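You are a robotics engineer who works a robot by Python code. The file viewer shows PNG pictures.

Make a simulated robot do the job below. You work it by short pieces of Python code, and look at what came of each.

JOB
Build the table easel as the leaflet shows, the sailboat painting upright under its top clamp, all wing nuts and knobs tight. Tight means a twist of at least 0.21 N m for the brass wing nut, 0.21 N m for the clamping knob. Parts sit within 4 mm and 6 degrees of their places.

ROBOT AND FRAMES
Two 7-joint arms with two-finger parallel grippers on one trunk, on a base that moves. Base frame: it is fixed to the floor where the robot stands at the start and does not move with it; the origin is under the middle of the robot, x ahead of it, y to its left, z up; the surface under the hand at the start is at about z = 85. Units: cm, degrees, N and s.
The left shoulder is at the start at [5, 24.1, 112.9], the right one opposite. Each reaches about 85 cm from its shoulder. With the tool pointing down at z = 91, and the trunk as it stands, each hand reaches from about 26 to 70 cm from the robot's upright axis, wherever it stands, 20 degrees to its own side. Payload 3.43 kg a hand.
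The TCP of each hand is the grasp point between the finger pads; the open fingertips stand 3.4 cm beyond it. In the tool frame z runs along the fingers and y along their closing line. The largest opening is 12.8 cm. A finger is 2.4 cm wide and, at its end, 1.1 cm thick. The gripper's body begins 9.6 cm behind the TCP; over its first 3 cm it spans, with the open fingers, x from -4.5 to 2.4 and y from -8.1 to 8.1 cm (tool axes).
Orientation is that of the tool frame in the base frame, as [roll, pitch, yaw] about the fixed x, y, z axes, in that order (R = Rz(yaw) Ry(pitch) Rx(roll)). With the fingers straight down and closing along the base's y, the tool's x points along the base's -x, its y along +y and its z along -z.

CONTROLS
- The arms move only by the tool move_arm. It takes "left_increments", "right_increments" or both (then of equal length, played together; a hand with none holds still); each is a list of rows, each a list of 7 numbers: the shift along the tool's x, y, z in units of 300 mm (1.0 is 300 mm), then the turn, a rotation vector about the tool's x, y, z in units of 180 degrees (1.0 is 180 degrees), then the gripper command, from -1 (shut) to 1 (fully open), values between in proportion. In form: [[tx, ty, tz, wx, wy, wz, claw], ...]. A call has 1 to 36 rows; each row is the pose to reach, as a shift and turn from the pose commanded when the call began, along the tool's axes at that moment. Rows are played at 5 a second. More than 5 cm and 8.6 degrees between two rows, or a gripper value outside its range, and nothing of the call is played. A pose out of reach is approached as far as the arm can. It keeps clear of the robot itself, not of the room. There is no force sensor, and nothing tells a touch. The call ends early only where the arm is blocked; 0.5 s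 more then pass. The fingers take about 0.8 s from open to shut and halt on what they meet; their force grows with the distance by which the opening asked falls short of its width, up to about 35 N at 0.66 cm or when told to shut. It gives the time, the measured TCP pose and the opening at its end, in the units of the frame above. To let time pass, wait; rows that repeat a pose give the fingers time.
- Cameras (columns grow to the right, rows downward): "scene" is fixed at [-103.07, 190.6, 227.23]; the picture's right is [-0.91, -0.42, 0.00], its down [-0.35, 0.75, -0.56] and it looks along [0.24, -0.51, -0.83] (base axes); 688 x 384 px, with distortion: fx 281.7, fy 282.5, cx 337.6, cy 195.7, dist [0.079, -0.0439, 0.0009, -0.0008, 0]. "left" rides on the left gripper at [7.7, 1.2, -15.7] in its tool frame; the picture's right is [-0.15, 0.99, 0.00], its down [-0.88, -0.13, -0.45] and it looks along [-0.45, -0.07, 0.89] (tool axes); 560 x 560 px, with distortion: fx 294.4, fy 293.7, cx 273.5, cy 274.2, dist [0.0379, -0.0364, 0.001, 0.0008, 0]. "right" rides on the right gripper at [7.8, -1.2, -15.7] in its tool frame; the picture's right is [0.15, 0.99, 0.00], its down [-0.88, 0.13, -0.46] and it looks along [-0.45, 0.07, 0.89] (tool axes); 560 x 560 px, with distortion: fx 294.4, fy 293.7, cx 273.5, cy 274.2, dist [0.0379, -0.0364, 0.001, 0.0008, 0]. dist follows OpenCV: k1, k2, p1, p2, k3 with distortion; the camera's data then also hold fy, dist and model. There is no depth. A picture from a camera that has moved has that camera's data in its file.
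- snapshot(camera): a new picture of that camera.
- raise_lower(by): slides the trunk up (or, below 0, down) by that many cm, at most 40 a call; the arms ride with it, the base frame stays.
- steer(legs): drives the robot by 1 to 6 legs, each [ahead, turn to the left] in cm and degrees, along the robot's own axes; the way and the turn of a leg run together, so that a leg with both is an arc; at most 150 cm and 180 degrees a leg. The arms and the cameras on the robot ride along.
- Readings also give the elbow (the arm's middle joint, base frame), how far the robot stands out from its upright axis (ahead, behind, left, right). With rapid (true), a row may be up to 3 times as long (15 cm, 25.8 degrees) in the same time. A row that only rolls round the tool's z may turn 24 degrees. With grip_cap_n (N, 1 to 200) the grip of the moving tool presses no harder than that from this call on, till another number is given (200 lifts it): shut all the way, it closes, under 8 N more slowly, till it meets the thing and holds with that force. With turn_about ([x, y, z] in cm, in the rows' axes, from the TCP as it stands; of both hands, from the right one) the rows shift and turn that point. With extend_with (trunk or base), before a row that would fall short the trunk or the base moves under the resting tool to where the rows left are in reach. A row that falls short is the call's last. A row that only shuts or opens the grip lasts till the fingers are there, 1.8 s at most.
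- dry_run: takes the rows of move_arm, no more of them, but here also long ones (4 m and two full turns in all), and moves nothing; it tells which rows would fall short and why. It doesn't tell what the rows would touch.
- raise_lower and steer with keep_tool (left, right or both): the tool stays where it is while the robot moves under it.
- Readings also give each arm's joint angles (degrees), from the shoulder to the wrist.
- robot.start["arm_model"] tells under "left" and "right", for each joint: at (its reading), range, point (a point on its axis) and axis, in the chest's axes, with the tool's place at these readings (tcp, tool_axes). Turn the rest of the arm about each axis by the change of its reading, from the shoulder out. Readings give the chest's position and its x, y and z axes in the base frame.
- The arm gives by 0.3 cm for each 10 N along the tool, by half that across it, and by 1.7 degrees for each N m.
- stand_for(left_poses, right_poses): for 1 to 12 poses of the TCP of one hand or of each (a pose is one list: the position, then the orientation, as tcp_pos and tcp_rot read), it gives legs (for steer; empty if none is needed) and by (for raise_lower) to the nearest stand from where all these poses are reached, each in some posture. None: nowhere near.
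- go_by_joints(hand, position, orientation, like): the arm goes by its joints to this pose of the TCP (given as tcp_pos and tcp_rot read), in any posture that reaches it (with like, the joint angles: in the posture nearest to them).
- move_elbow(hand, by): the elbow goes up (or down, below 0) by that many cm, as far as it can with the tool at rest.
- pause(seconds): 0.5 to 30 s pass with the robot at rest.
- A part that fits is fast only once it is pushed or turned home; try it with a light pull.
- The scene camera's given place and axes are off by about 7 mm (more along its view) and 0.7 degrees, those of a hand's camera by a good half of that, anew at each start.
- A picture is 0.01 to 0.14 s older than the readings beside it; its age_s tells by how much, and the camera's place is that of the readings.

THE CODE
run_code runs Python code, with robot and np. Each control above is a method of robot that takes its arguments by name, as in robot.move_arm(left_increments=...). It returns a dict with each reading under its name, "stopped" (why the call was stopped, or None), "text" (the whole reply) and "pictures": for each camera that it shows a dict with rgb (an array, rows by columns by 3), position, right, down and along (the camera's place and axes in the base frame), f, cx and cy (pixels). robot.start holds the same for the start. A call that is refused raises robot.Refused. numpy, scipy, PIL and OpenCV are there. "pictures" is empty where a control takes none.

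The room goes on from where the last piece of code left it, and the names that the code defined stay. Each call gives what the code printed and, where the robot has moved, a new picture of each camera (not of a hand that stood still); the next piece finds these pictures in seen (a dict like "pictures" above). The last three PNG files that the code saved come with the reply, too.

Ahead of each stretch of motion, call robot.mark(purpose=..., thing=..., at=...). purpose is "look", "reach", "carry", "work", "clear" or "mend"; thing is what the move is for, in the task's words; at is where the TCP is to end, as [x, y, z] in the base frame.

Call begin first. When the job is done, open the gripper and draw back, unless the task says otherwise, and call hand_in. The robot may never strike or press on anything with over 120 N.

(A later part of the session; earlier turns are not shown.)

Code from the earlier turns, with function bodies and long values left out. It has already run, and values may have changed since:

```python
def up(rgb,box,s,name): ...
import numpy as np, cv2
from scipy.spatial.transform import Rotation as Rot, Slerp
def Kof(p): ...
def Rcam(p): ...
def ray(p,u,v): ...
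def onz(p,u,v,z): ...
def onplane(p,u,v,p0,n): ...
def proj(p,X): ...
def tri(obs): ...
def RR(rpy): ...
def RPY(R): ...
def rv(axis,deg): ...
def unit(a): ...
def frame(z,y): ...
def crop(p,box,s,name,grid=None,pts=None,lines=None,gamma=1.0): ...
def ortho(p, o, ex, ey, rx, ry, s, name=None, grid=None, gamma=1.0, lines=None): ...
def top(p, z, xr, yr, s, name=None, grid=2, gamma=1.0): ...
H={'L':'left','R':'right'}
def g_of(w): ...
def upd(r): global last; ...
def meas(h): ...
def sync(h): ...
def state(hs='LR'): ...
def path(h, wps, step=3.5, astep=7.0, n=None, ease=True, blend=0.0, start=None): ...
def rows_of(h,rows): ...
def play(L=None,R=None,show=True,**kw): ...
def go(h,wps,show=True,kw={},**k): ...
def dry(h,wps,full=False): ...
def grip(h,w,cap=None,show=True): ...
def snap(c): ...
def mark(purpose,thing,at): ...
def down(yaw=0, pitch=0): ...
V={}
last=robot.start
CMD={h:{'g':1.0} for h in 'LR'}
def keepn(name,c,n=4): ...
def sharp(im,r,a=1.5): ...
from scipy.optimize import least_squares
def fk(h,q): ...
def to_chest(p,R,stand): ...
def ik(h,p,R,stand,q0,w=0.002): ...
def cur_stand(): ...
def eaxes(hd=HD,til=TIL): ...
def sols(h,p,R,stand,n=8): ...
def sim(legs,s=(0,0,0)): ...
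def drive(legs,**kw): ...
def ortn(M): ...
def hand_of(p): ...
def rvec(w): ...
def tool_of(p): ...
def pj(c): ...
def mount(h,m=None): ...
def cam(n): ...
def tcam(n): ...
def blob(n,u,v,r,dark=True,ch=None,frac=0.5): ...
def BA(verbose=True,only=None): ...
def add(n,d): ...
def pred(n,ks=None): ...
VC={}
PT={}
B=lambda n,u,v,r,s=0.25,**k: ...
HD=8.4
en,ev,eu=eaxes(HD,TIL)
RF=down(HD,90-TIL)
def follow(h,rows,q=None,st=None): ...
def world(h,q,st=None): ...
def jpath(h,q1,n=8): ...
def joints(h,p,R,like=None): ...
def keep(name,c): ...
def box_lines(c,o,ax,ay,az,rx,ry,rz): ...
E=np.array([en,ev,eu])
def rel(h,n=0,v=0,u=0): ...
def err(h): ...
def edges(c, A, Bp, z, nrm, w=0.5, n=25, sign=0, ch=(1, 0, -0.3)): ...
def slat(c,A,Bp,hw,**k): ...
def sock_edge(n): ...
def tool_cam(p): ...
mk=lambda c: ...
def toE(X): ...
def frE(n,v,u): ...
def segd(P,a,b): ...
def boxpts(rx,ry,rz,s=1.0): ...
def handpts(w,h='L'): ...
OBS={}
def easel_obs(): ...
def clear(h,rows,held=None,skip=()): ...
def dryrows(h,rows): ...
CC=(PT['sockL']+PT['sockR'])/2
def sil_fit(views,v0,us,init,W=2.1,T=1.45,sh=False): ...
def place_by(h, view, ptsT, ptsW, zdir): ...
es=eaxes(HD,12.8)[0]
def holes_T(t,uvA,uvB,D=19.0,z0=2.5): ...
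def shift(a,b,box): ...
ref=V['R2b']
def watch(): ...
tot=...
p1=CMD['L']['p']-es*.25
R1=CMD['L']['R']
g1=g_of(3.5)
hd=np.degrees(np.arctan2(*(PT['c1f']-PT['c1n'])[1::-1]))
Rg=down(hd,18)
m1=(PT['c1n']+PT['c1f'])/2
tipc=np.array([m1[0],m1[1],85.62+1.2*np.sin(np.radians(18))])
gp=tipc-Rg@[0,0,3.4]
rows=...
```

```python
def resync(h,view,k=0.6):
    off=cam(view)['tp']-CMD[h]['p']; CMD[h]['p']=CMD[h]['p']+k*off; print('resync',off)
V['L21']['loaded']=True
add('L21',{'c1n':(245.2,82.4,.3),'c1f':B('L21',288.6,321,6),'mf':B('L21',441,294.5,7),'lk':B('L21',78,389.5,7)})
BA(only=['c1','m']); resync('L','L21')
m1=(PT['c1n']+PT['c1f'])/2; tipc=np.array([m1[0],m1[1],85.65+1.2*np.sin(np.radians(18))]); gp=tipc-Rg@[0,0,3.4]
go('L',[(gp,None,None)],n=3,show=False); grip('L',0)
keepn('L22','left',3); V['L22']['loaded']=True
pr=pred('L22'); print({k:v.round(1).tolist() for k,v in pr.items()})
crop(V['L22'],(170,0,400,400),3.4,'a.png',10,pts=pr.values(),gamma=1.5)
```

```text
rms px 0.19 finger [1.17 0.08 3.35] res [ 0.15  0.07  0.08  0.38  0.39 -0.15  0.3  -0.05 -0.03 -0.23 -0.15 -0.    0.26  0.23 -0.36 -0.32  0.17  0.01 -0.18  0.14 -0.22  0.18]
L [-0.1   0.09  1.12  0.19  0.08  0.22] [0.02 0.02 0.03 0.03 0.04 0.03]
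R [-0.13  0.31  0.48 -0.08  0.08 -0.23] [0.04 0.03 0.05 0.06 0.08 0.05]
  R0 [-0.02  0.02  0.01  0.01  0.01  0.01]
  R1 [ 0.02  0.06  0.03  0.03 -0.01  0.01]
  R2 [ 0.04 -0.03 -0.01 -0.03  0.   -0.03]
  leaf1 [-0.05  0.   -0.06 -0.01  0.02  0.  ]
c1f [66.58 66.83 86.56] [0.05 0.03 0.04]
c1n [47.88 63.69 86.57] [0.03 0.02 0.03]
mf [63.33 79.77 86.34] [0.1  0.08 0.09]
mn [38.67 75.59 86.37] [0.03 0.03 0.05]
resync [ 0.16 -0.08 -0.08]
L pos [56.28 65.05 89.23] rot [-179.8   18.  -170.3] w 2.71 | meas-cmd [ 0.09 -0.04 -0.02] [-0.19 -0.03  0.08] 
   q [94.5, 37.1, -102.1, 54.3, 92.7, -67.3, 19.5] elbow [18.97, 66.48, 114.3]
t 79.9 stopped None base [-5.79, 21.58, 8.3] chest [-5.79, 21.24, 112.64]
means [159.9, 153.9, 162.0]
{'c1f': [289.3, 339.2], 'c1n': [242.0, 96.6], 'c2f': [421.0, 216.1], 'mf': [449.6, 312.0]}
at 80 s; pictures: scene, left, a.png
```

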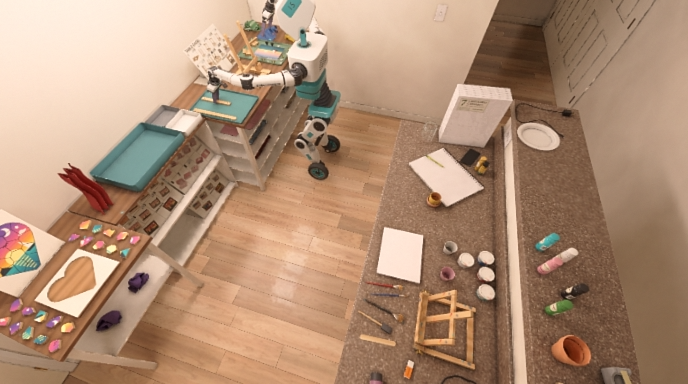

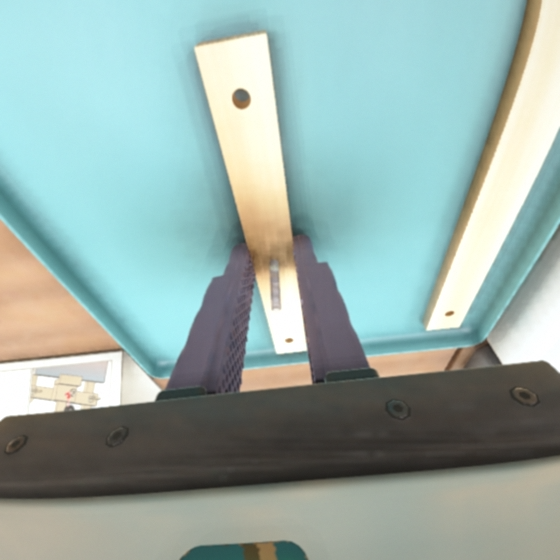

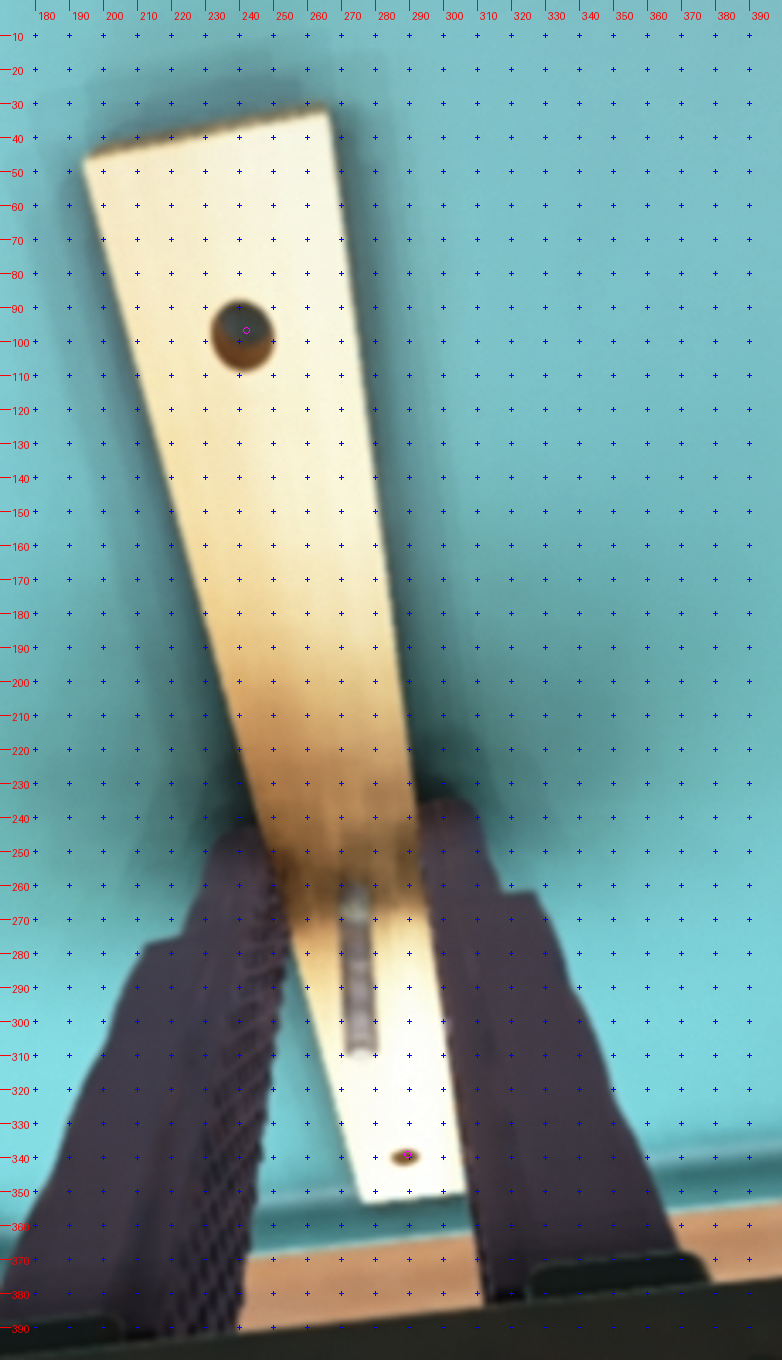

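```python
add('L22',{'mf':B('L22',449.6,312.5,7)})
c=cam('L22'); zw=PT['c1n'][2]
Aw=onz(c,241,98.4,zw); Bw=onz(c,*blob('L22',288.7,339.8,6),zw); print(np.linalg.norm(Aw-Bw))
hA=c['tR'].T@(Aw-c['tp']); hB=c['tR'].T@(Bw-c['tp']); nb=c['tR'].T@np.array([0,0,-1.]); print(hA,hB,nb)
def place2(ptsT,nT,ptsW,nW):
    def F(a,n): a=unit(a); y=unit(np.cross(n,a)); return np.array([a,y,np.cross(a,y)]).T
    R=F(ptsW[0]-ptsW[1],nW)@F(ptsT[0]-ptsT[1],nT).T; return (ptsW[0]+ptsW[1])/2-R@((ptsT[0]+ptsT[1])/2),R
pT,RT=place2([hA+nb*1.2,hB+nb*1.2],nb,[frE(-2.8,9.5,29.45),frE(-2.8,-9.5,29.45)],es); print(pT,RT[:,2])
ab=unit(hA-hB); bar=(hA+hB)/2+boxpts((-11.5,11.5),(-1.4,1.4),(0,1.2))@np.array([ab,np.cross(nb,ab),nb])
p0=CMD['L']['p']; Rb=CMD['L']['R']
sl=Slerp([0,1],Rot.from_matrix([Rb,RT])); Rs=lambda t:sl([t]).as_matrix()[0]
rows=path('L',[(p0+[-.5,0,6],None,None),([49,60,103],Rs(.3),None),([42,47,108],Rs(.65),None),([40.5,35,111],Rs(.95),None),(pT-es*4-eu*10,RT,None)],blend=.8)
clear('L',rows,bar); follow('L',rows[::3])
mark('carry','upper crossbar',pT+es*2.7)
if dryrows('L',rows):
    play(L=rows)
    keepn('L23','left',4); keepn('R2c','right',3); V['L23']['loaded']=True
    pr=pred('L23'); print({k:v.round(1).tolist() for k,v in pr.items()})
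    crop(V['L23'],(0,0,560,390),2.6,'a.png',20,pts=pr.values(),gamma=1.0)
```

```text
19.01160407322819
[ 8.83 -0.01 -0.03] [-9.25 -0.03  5.85] [0.31 0.   0.95]
[ 48.56  28.72 122.44] [ 0.96 -0.17 -0.21]
upL:17.0/87.0 upL:16.9/90.1 upL:16.1/91.9 upL:14.4/92.8 upL:13.1/93.7 upL:12.3/94.8 upL:11.8/95.9 upL:11.5/96.8 upL:11.5/97.5 upL:10.8/98.3 upL:7.2/99.2 upL:3.6/100.2 upL:0.2/101.3 upL:-1.0/102.4 upL:0.9/103.4 upL:3.0/104.6 upL:4.7/105.1 upL:6.0/105.2 upL:6.6/105.6 upR:6.3/106.5 upR:6.2/107.2 upL:6.2/107.5
[56.1 65.1 90.9] [  96.   37. -102.   54.   93.  -69.   19.] 0.0
[53.5 63.4 97.8] [ 105.   44. -102.   74.   86.  -72.   23.] 0.0
[ 49.6  60.4 102.2] [ 111.   53. -103.   98.   73.  -72.   26.] 0.0
[ 46.1  54.6 105.1] [ 115.   56. -103.  118.   60.  -74.   28.] 0.0
[ 42.6  48.1 107.6] [ 117.   54. -103.  133.   49.  -77.   29.] 0.0
[ 41.3  41.2 109.5] [ 118.   47. -105.  140.   37.  -79.   26.] 0.0
[ 40.9  33.9 111.4] [ 119.   37. -106.  140.   28.  -79.   21.] 0.0
[ 42.6  27.8 113.5] [ 120.   25. -103.  132.   31.  -79.   19.] 0.0
L pos [ 42.65  27.84 113.55] rot [102.3   4.3  80.8] w 2.7 | meas-cmd [ 0. -0.  0.] [-0.28 -0.01 -0.03] 
   q [122.1, 24.8, -105.7, 132.2, 30.5, -78.0, 22.0] elbow [18.82, 60.55, 127.65]
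t 84.8 stopped None base [-5.79, 21.58, 8.3] chest [-5.64, 21.37, 113.0]
means [161.1, 169.7, 173.2, 172.9]
means [165.4, 164.0, 157.9]
{'bLi': [81.0, 86.1], 'bLo': [57.9, 39.4], 'bRi': [138.2, 195.2], 'bRo': [151.2, 220.6], 'sRbo': [124.5, 294.3], 'sRfi': [91.6, 297.1], 'sRfo': [113.0, 321.1], 'sockR': [109.3, 295.4], 'spot1': [15.9, 202.4], 'spot2': [35.4, 147.9], 'la1': [208.5, 205.3], 'la2': [197.9, 176.2], 'la3': [159.8, 187.4], 'la4': [172.8, 216.0], 'lab': [174.3, 199.9], 'lcR': [178.7, 242.6], 'lsun': [152.5, 95.3], 'l8': [237.7, 106.9], 'l8s': [214.7, 110.8], 'sRl': [139.0, 314.4]}
at 85 s; pictures: scene, left, a.png
```

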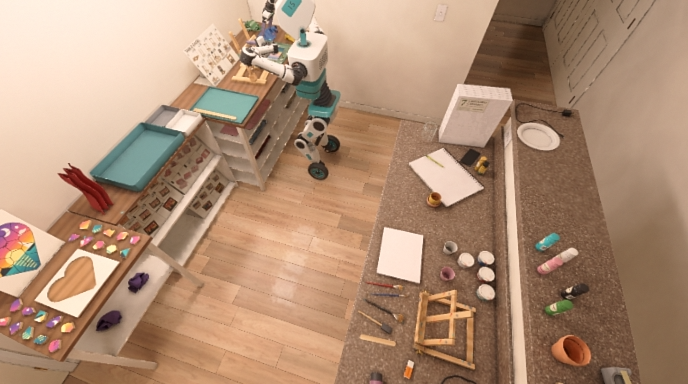

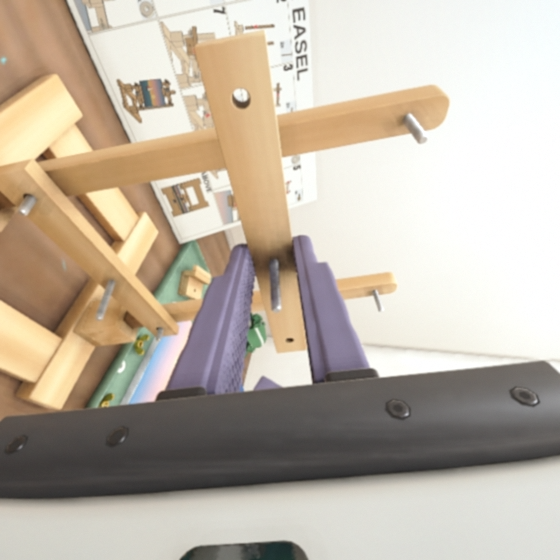

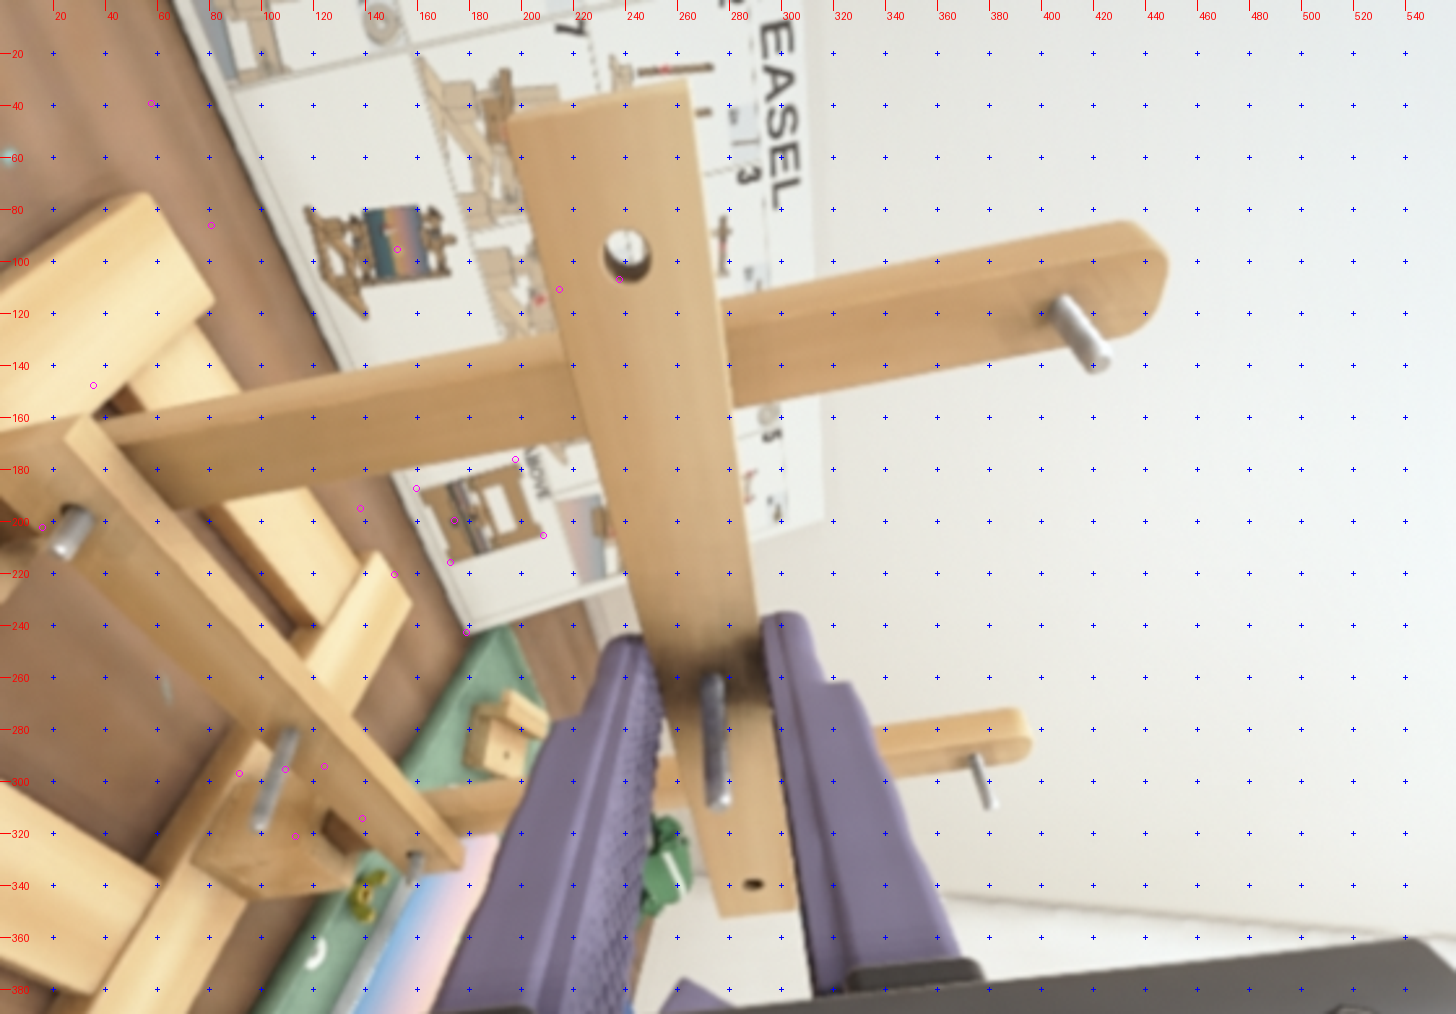

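```python
crop(V['R2c'],(280,0,560,390),3.6,'a.png',10,pts=pred('R2').values(),gamma=1.2)
crop(V['L23'],(0,50,220,410),4,'b.png',10,gamma=1.0)
crop(V['L23'],(330,70,470,330),5.5,'c.png',10,gamma=1.0)
```

```text
at 85 s; pictures: a.png, b.png, c.png
```

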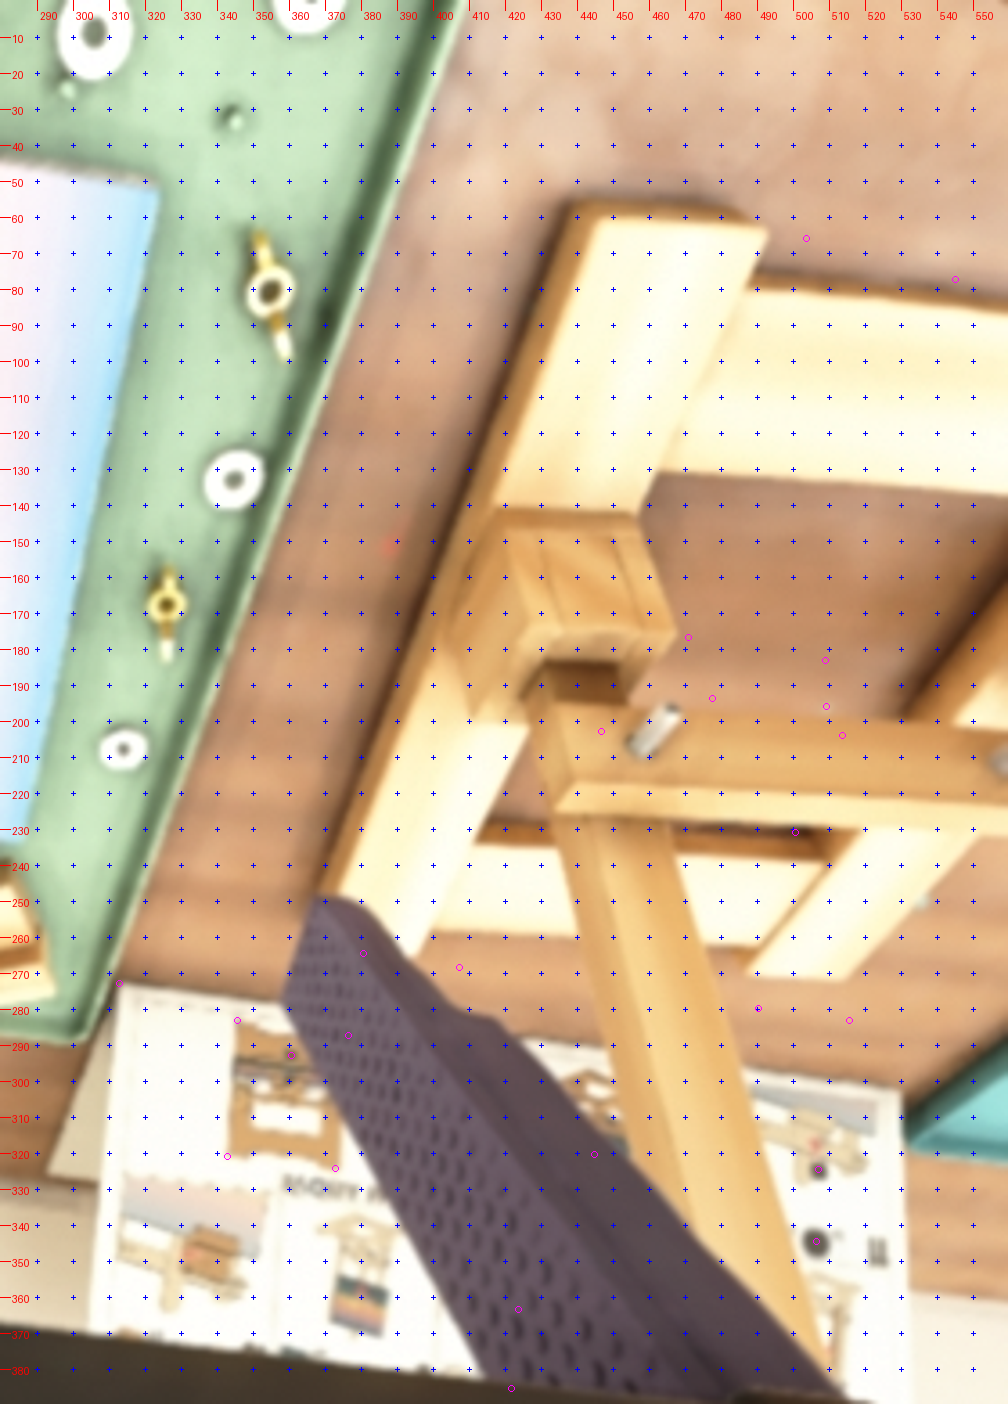

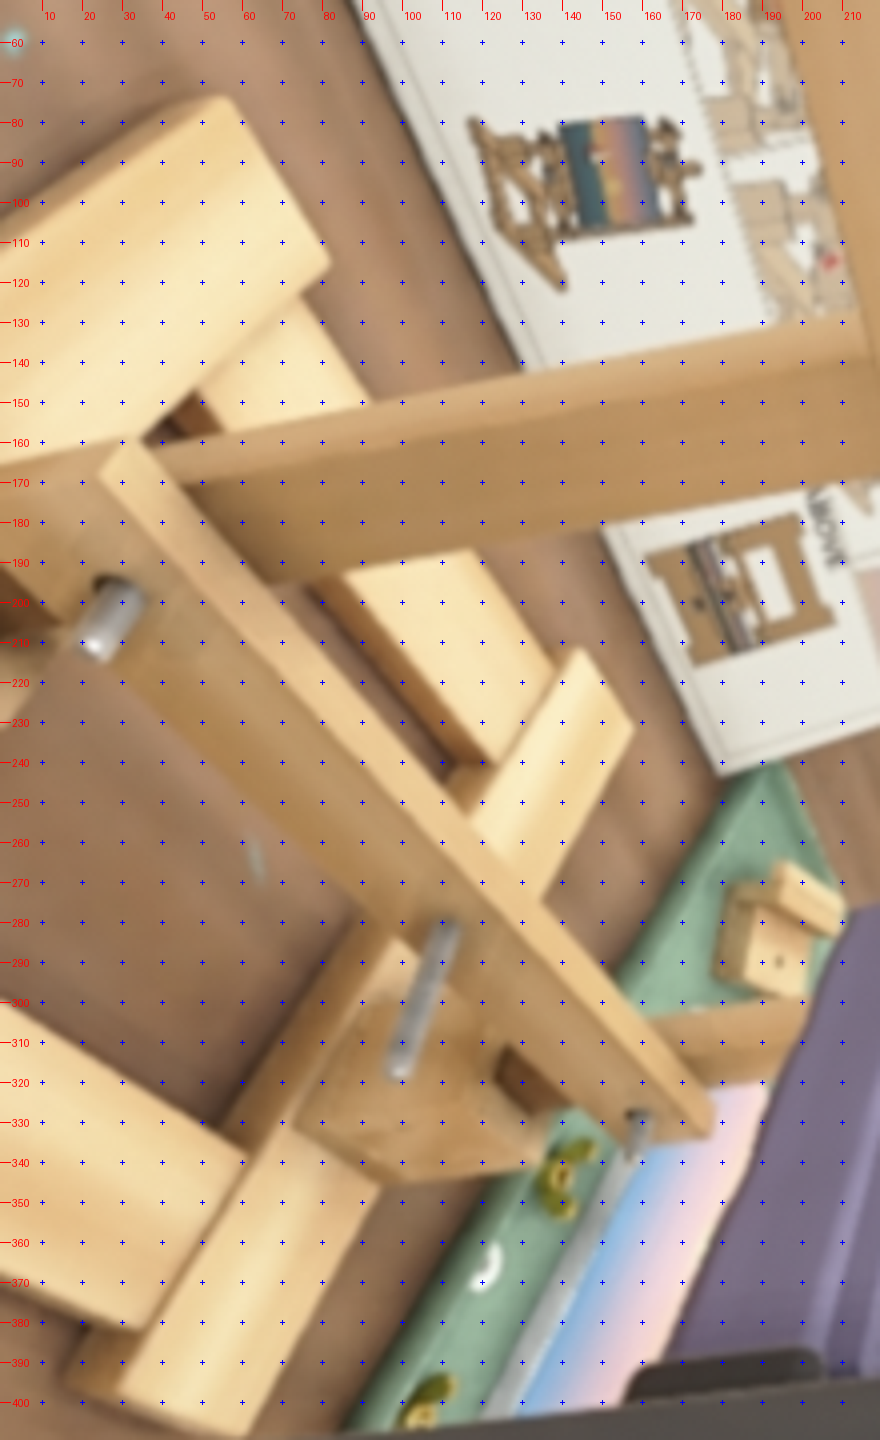

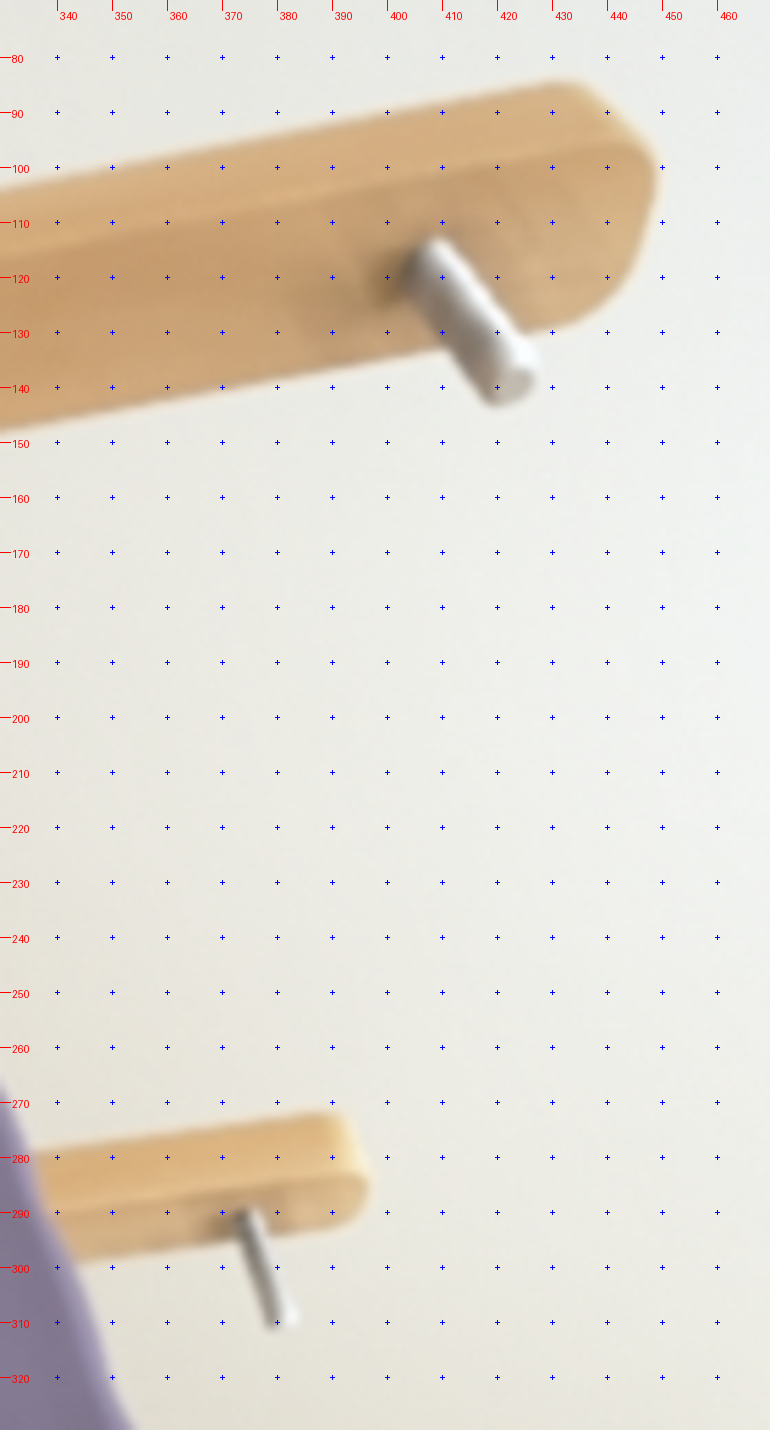

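```python
add('L23',{'lsun':B('L23',153,96,4,.6,dark=False,ch=[.3,.7,0]),'la1':(208.5,205),'la2':(199,177),'la3':(160.3,188.3),'la4':(173.3,216.3),'lab':B('L23',174.3,200.3,3,.5),'lcR':(179.7,243.3)})
BA(verbose=False); print(VC['L23'])
def Rview(name,ref='R2',boxes=((300,120,370,220),(100,130,170,215))):
    s=np.mean([shift(V[ref],V[name],b)[0] for b in boxes],0); c=cam(ref); c['rgb']=V[name]['rgb']; c['cx']=c['cx']+float(s[0]); c['cy']=c['cy']+float(s[1]); return c
cr=Rview('R2c'); print(cr['cx'],cr['cy'])
BASE={k:PT[k].copy() for k in ['railRo','railRi','railLo','railLi','bLi','bLo','bRi','bRo','sRfo','sRfi','sLfo','sLfi','sRbo','sockL','sockR']}; CC0=(BASE['sockL']+BASE['sockR'])/2; HD0=8.36
def bw(k,x): return rv([0,0,1],x[2])@(BASE[k]-CC0)+CC0+[x[0],x[1],0]
def fit_base(obs,x0):
    f=lambda x:np.concatenate([proj(c,bw(k,x))[0]-uv for c,d in obs for k,uv in d.items()])
    r=least_squares(f,x0,loss='soft_l1'); print('base shift',r.x,'res',r.fun.round(1)); return r.x
def set_base(x):
    global CC,HD,en,ev,eu,E,es,RF,XB
    XB=np.array(x); CC=CC0+[x[0],x[1],0]; HD=HD0+x[2]; en,ev,eu=eaxes(HD,12); E=np.array([en,ev,eu]); es=eaxes(HD,12.8)[0]; RF=down(HD,77.2); easel_obs()
    OBS['cbl']=(frE(-1.1,-10.5,4.35),frE(-1.1,10.5,4.35),1.5); OBS['stlC']=(frE(-5.7,0,4.4),frE(-1.5,0,4.4),.3)
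x=fit_base([(cr,{'railRo':(444.7,60),'railRi':(493.3,63),'bLi':(486.3,270.3),'bLo':(514.7,272),'sRfi':(467,175.5)}),
            (cam('L23'),{'bLo':(56,73),'bLi':(82.5,115),'bRi':(144.3,210.7),'bRo':(158.3,231.3),'railRi':(29,397.5)})],[0,-3,5])
set_base(x); print(CC,HD)
c=cam('L23')
for nm,uv,v in (('L up tip',(422.7,139.7),9.5),('R up tip',(381,310),-9.5),('L up base',(407.7,117),9.5),('R up base',(375,291.3),-9.5),('L lo tip',(23.5,211),9.5),('R lo tip',(157.7,338),-9.5),('C tip',(99,316.7),0)):
    print(nm,toE(onplane(c,*uv,frE(0,v,0),ev)))
print('R lo tip',toE(tri([(c,157.7,338),(cr,466.3,197.3)])[0]))
xR=sil_fit([(c,(22,29)),(cr,(8,18))],-9.5,None,[.1,0,.016,0])
xL=sil_fit([(c,(22,29)),(c,(9.5,16))],9.5,None,[.1,0,.016,0])
```

```text
[-0.    0.03 -0.02  0.02  0.01  0.01]
273.8400000035763 273.99999999701976
base shift [-0.34 -4.62  7.06] res [-0.2 -0.8 -0.9 -0.2 -1.3 -0.8 -1.  -1.   0.2 -0.5 -0.4 -1.1  0.3 -0.1  0.4 -1.   0.1 -0.2 -0.7 -0.8]
[48.78 23.07 92.14] 15.418187234833363
L up tip [-3.05  9.5  29.32]
R up tip [-3.   -9.5  29.35]
L up base [-0.28  9.5  29.37]
R up base [-0.57 -9.5  29.35]
L lo tip [-3.28  9.5   4.49]
R lo tip [-3.17 -9.5   4.24]
C tip [-5.69 -0.    4.23]
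R lo tip [-3.22 -9.37  4.34]
n0,v0 [ 0.07 -0.01] lean deg [ 0.75 -0.25] at 29.4: [ 0.45 -0.13] rms 0.99 46
n0,v0 [ 0.07 -0.04] lean deg [ 0.9  -0.04] at 29.4: [ 0.53 -0.06] rms 0.13 50
at 85 s; pictures: none, as the robot has not moved
```

```python
def up_lines(cc,v0,x,ur=(5,32),W=2.1,T=1.45):
    return [proj(cc,[frE(x[0]+x[2]*u+a*T/2,v0+x[1]+x[3]*u+b*W/2,u) for u in np.linspace(*ur,20)]) for a in(-1,1) for b in(-1,1)]
cr=Rview('R2c'); print(shift(V['R2'],V['R2c'],(300,120,370,220)),shift(V['R2'],V['R2c'],(100,130,170,215)),shift(V['R2'],V['R2c'],(305,275,350,375)))
x0=[.07,0,.016,0]
crop(cr,(410,160,540,400),5.5,'a.png',10,lines=up_lines(cr,-9.5,x0),gamma=1.3)
crop(c,(160,255,410,335),5.6,'b.png',10,lines=up_lines(c,-9.5,x0),gamma=1.0)
```

```text
(array([ 0.34, -0.03], dtype=float32), 0.923) (array([ 0.34, -0.37], dtype=float32), 0.953) (array([0.01, 0.01], dtype=float32), 1.0)
at 85 s; pictures: a.png, b.png
```

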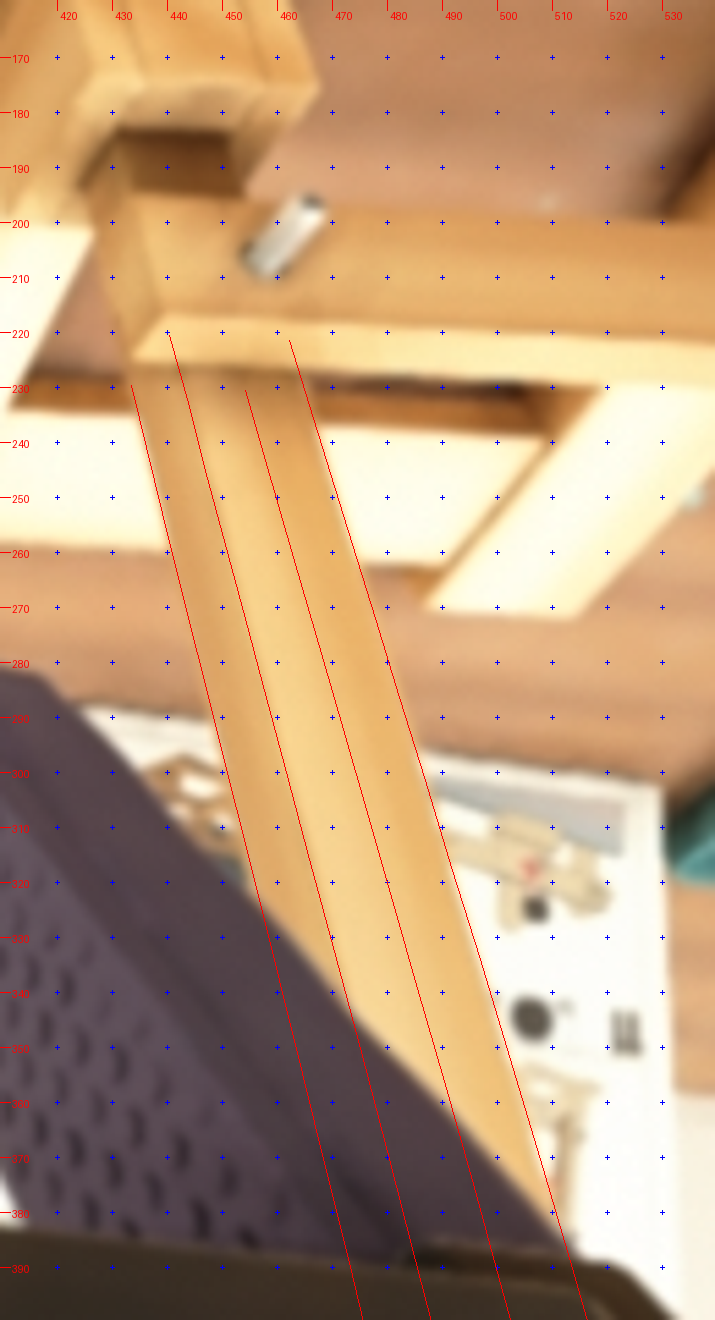

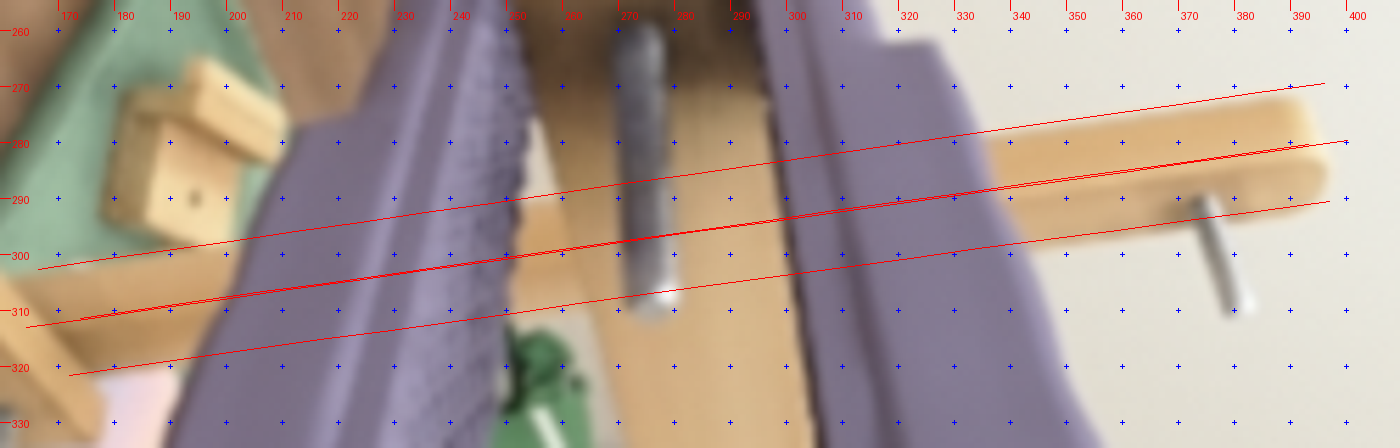

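```python
def dense(h,rows,k=3):
    s=[(CMD[h]['p'],CMD[h]['R'],CMD[h]['g'])]+list(rows); out=[]
    for a,b in zip(s[:-1],s[1:]):
        sl=Slerp([0,1],Rot.from_matrix([a[1],b[1]]))
        for t in np.arange(1,k+1)/k: out.append((a[0]+(b[0]-a[0])*t,sl([t]).as_matrix()[0],a[2]+(b[2]-a[2])*t))
    return out
def safe(h,rows,held=None,skip=(),m=1.0,first=0,lastn=0,zmin=85.5,quiet=False):
    ds=dense(h,rows); worst=(1e9,None,None); zl=1e9
    for i,(p,R,g) in enumerate(ds):
        w=(g+1)*6.4; Pn=handpts(max(w,last[H[h]+'_gripper_width']) if g<=-1 else w,h)
        if held is not None: Pn=np.vstack([Pn,held])
        W=p+Pn@R.T
        if i<3*first or i>=len(ds)-3*lastn: continue
        zl=min(zl,W[:,2].min())
        for k,(a,b,r) in OBS.items():
            if k in skip: continue
            d=segd(W,a,b).min()-r
            if d<worst[0]: worst=(d,k,i//3)
    ok=worst[0]>=m and zl>=zmin
    if not quiet or not ok: print('clearance %.1f at %s row %s of %d, lowest %.1f'%(worst[0],worst[1],worst[2],len(rows),zl),'OK' if ok else 'NOT OK')
    return ok and dryrows(h,rows)
t=tcam('L23'); print(blob('L23',288.7,339.6,6),blob('L22',288.7,339.8,6))
crop(V['L23'],(215,75,265,125),8,'b.png',10)
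SU=[frE(-2.95,9.46,29.37),frE(-2.98,-9.54,29.35)]
pT,RT=place2([hA+nb*1.2,hB+nb*1.2],nb,[s-es*.4 for s in SU],es)
resync('L','L23')
rows=path('L',[(pT-es*2.2-eu*4,RT,None),(pT-es*1.5,RT,None),(pT,RT,None)],blend=.5)
mark('carry','upper crossbar',pT+es*3)
if safe('L',rows,bar,skip=('stuL','stuR'),m=1.0) and safe('L',rows,bar,m=0.6,lastn=2):
    play(L=rows)
    keepn('L24','left',4); keepn('R2c','right',2); V['L24']['loaded']=True
    pr=pred('L24'); print({k:v.round(1).tolist() for k,v in pr.items() if k[0]=='l'})
    crop(V['L24'],(170,30,330,170),8,'a.png',10,gamma=1.0)
```

```text
(289.51, 339.62) (288.72, 339.94)
resync [ 0.01 -0.01 -0.01]
clearance 3.1 at upL row 5 of 6, lowest 107.9 OK
clearance 2.5 at stuL row 3 of 6, lowest 107.9 OK
L pos [ 47.59  23.9  122.56] rot [102.3   4.   87.7] w 2.7 | meas-cmd [0.04 0.07 0.1 ] [-0.01 -0.07 -0.05] 
   q [128.3, 13.5, -98.3, 110.3, 46.2, -77.6, 12.2] elbow [19.16, 54.57, 131.83]
t 86.5 stopped None base [-5.79, 21.58, 8.3] chest [-5.65, 21.37, 113.0]
means [185.4, 170.8, 192.6, 181.0]
means [156.4, 163.2]
{'la1': [149.8, 220.0], 'la2': [136.5, 188.9], 'la3': [93.4, 198.7], 'la4': [109.8, 229.8], 'lab': [110.5, 212.6], 'lcR': [118.9, 259.2], 'lsun': [80.3, 103.1], 'l8': [174.8, 119.2], 'l8s': [149.7, 121.9]}
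at 87 s; pictures: scene, left, b.png, a.png
```

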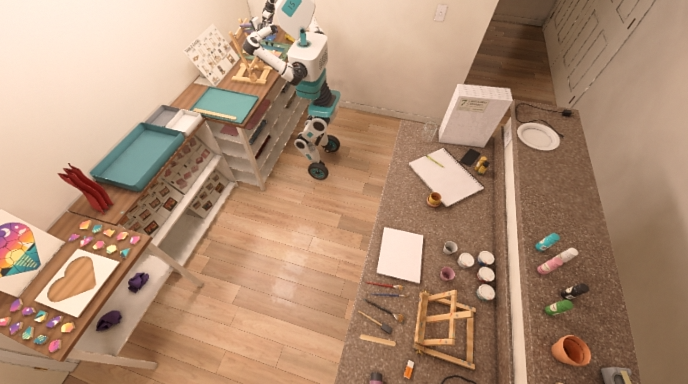

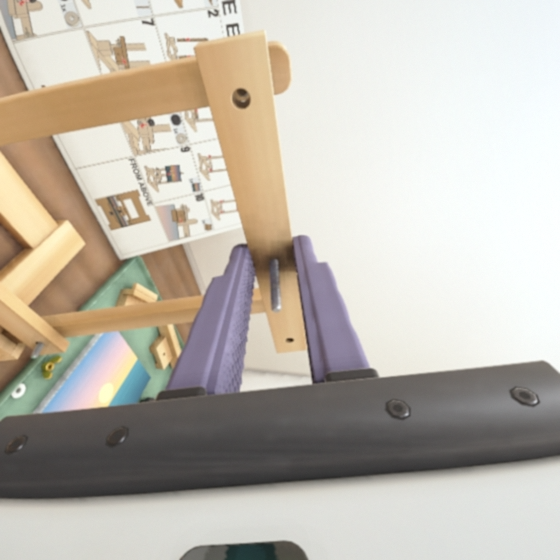

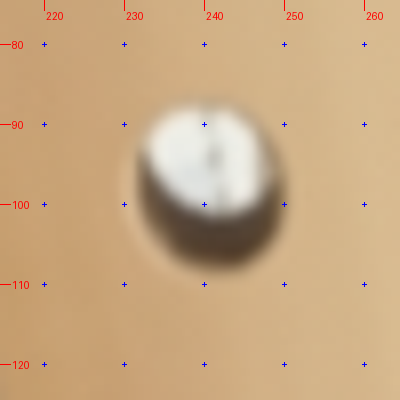

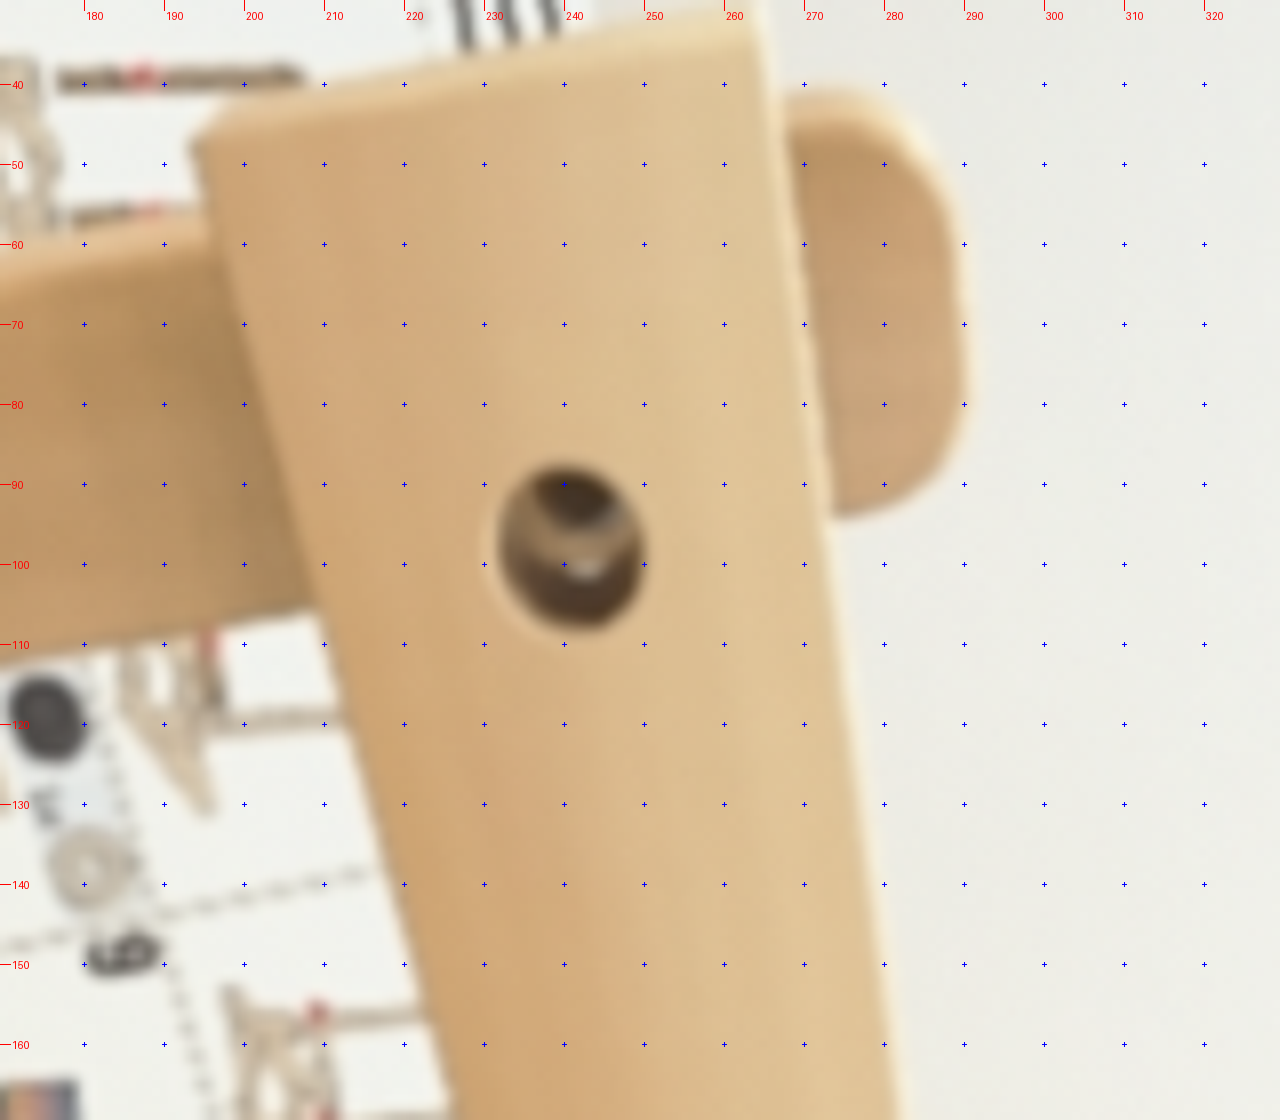

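```python
add('L24',{'l8':B('L24',175.5,119.3,8.5),'l8s':B('L24',*pr['l8s'],5.5),'lab':B('L24',*pr['lab'],3.5,.5),'uL':(240.8,89.3,.6)}); add('L23',{'uL':(422.7,139.7,.6)})
BA(verbose=False); print(VC['L24'],'uL',toE(PT['uL']))
c=cam('L24'); t=tcam('L24')
hA=onplane(t,240.8,98.1,hA,nb); hB=onplane(t,*blob('L24',289.5,339.6,6),hA,nb); print(hA,hB,np.linalg.norm(hA-hB))
print('left tip on n=-2.95',toE(onplane(c,240.8,89.3,frE(-2.95,0,0),en)))
for hh in (hA,hB): print('rear of hole',toE(c['tp']+c['tR']@(hh+nb*1.2)))
xL=sil_fit([(c,(15,27)),(cam('L23'),(22,29)),(cam('L23'),(9.5,16))],9.5,None,[.1,0,.016,0])
xR=sil_fit([(c,(9,19)),(cam('L23'),(25,29))],-9.5,None,[.1,0,.016,0])
crop(c,(30,270,320,370),5,'b.png',10,lines=up_lines(c,-9.5,[.07,0,.013,-.002]),gamma=1.0)
```

```text
[-0.02  0.   -0.05  0.01  0.02  0.02] uL [-3.03  9.52 29.36]
[ 8.84 -0.02 -0.03] [-9.22  0.04  5.84] 18.9959250806064
left tip on n=-2.95 [-2.95  9.51 29.36]
rear of hole [-3.34  9.54 29.43]
rear of hole [-3.39 -9.45 29.48]
n0,v0 [ 0.33 -0.16] lean deg [0.23 0.31] at 29.4: [ 0.45 -0.  ] rms 0.95 97
n0,v0 [-0.67  0.81] lean deg [ 2.93 -2.93] at 29.4: [ 0.83 -0.69] rms 0.72 46
at 87 s; pictures: b.png
```

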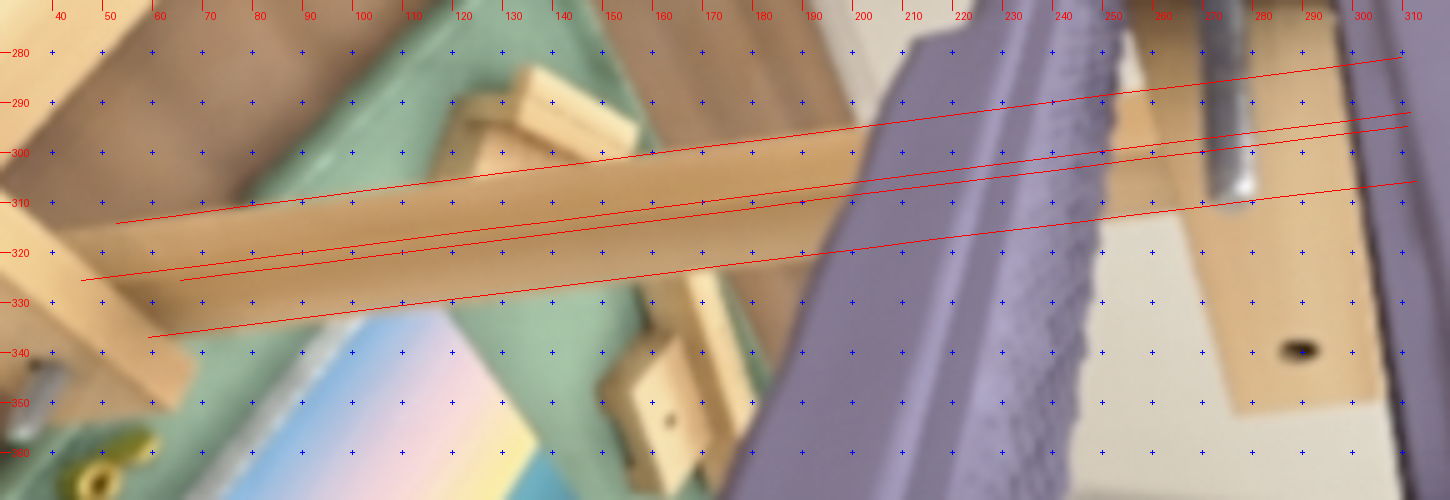

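```python
ref=V['R2c']
def watch():
    p=keep('R2d','right'); s0=shift(ref,p,(300,120,360,220))[0]; return shift(ref,p,(425,45,500,100))[0]-s0, shift(ref,p,(470,300,530,370))[0]-s0
mark('work','upper crossbar',CMD['L']['p']+es*3.1)
Rn=rv(es,0.15)@CMD['L']['R']; print('check roll sign',E@(rv(es,0.15)@ev-ev)*9.5)
p1=rel('L',0,-0.055,-0.1)
play(L=[(p1,Rn,-1),(p1+es*.3,Rn,-1),(p1+es*.6,Rn,-1),(p1+es*.95,Rn,-1)],show=False); print(err('L'),watch())
keepn('L25','left',3)
crop(V['L25'],(170,30,330,170),6,'a.png',10,gamma=1.0)
c=cam('L25'); crop(c,(30,270,320,370),5,'b.png',10,lines=up_lines(c,-9.5,[.07,0,.013,-.002]),gamma=1.0)
```

```text
check roll sign [ 0.   -0.    0.02]
(array([-0.14,  0.09,  0.11]), array([-0.06, -0.28, -0.42])) (array([-0.35,  0.53], dtype=float32), array([-0.89, -0.37], dtype=float32))
means [177.3, 173.0, 162.9]
at 88 s; pictures: scene, left, a.png, b.png
```

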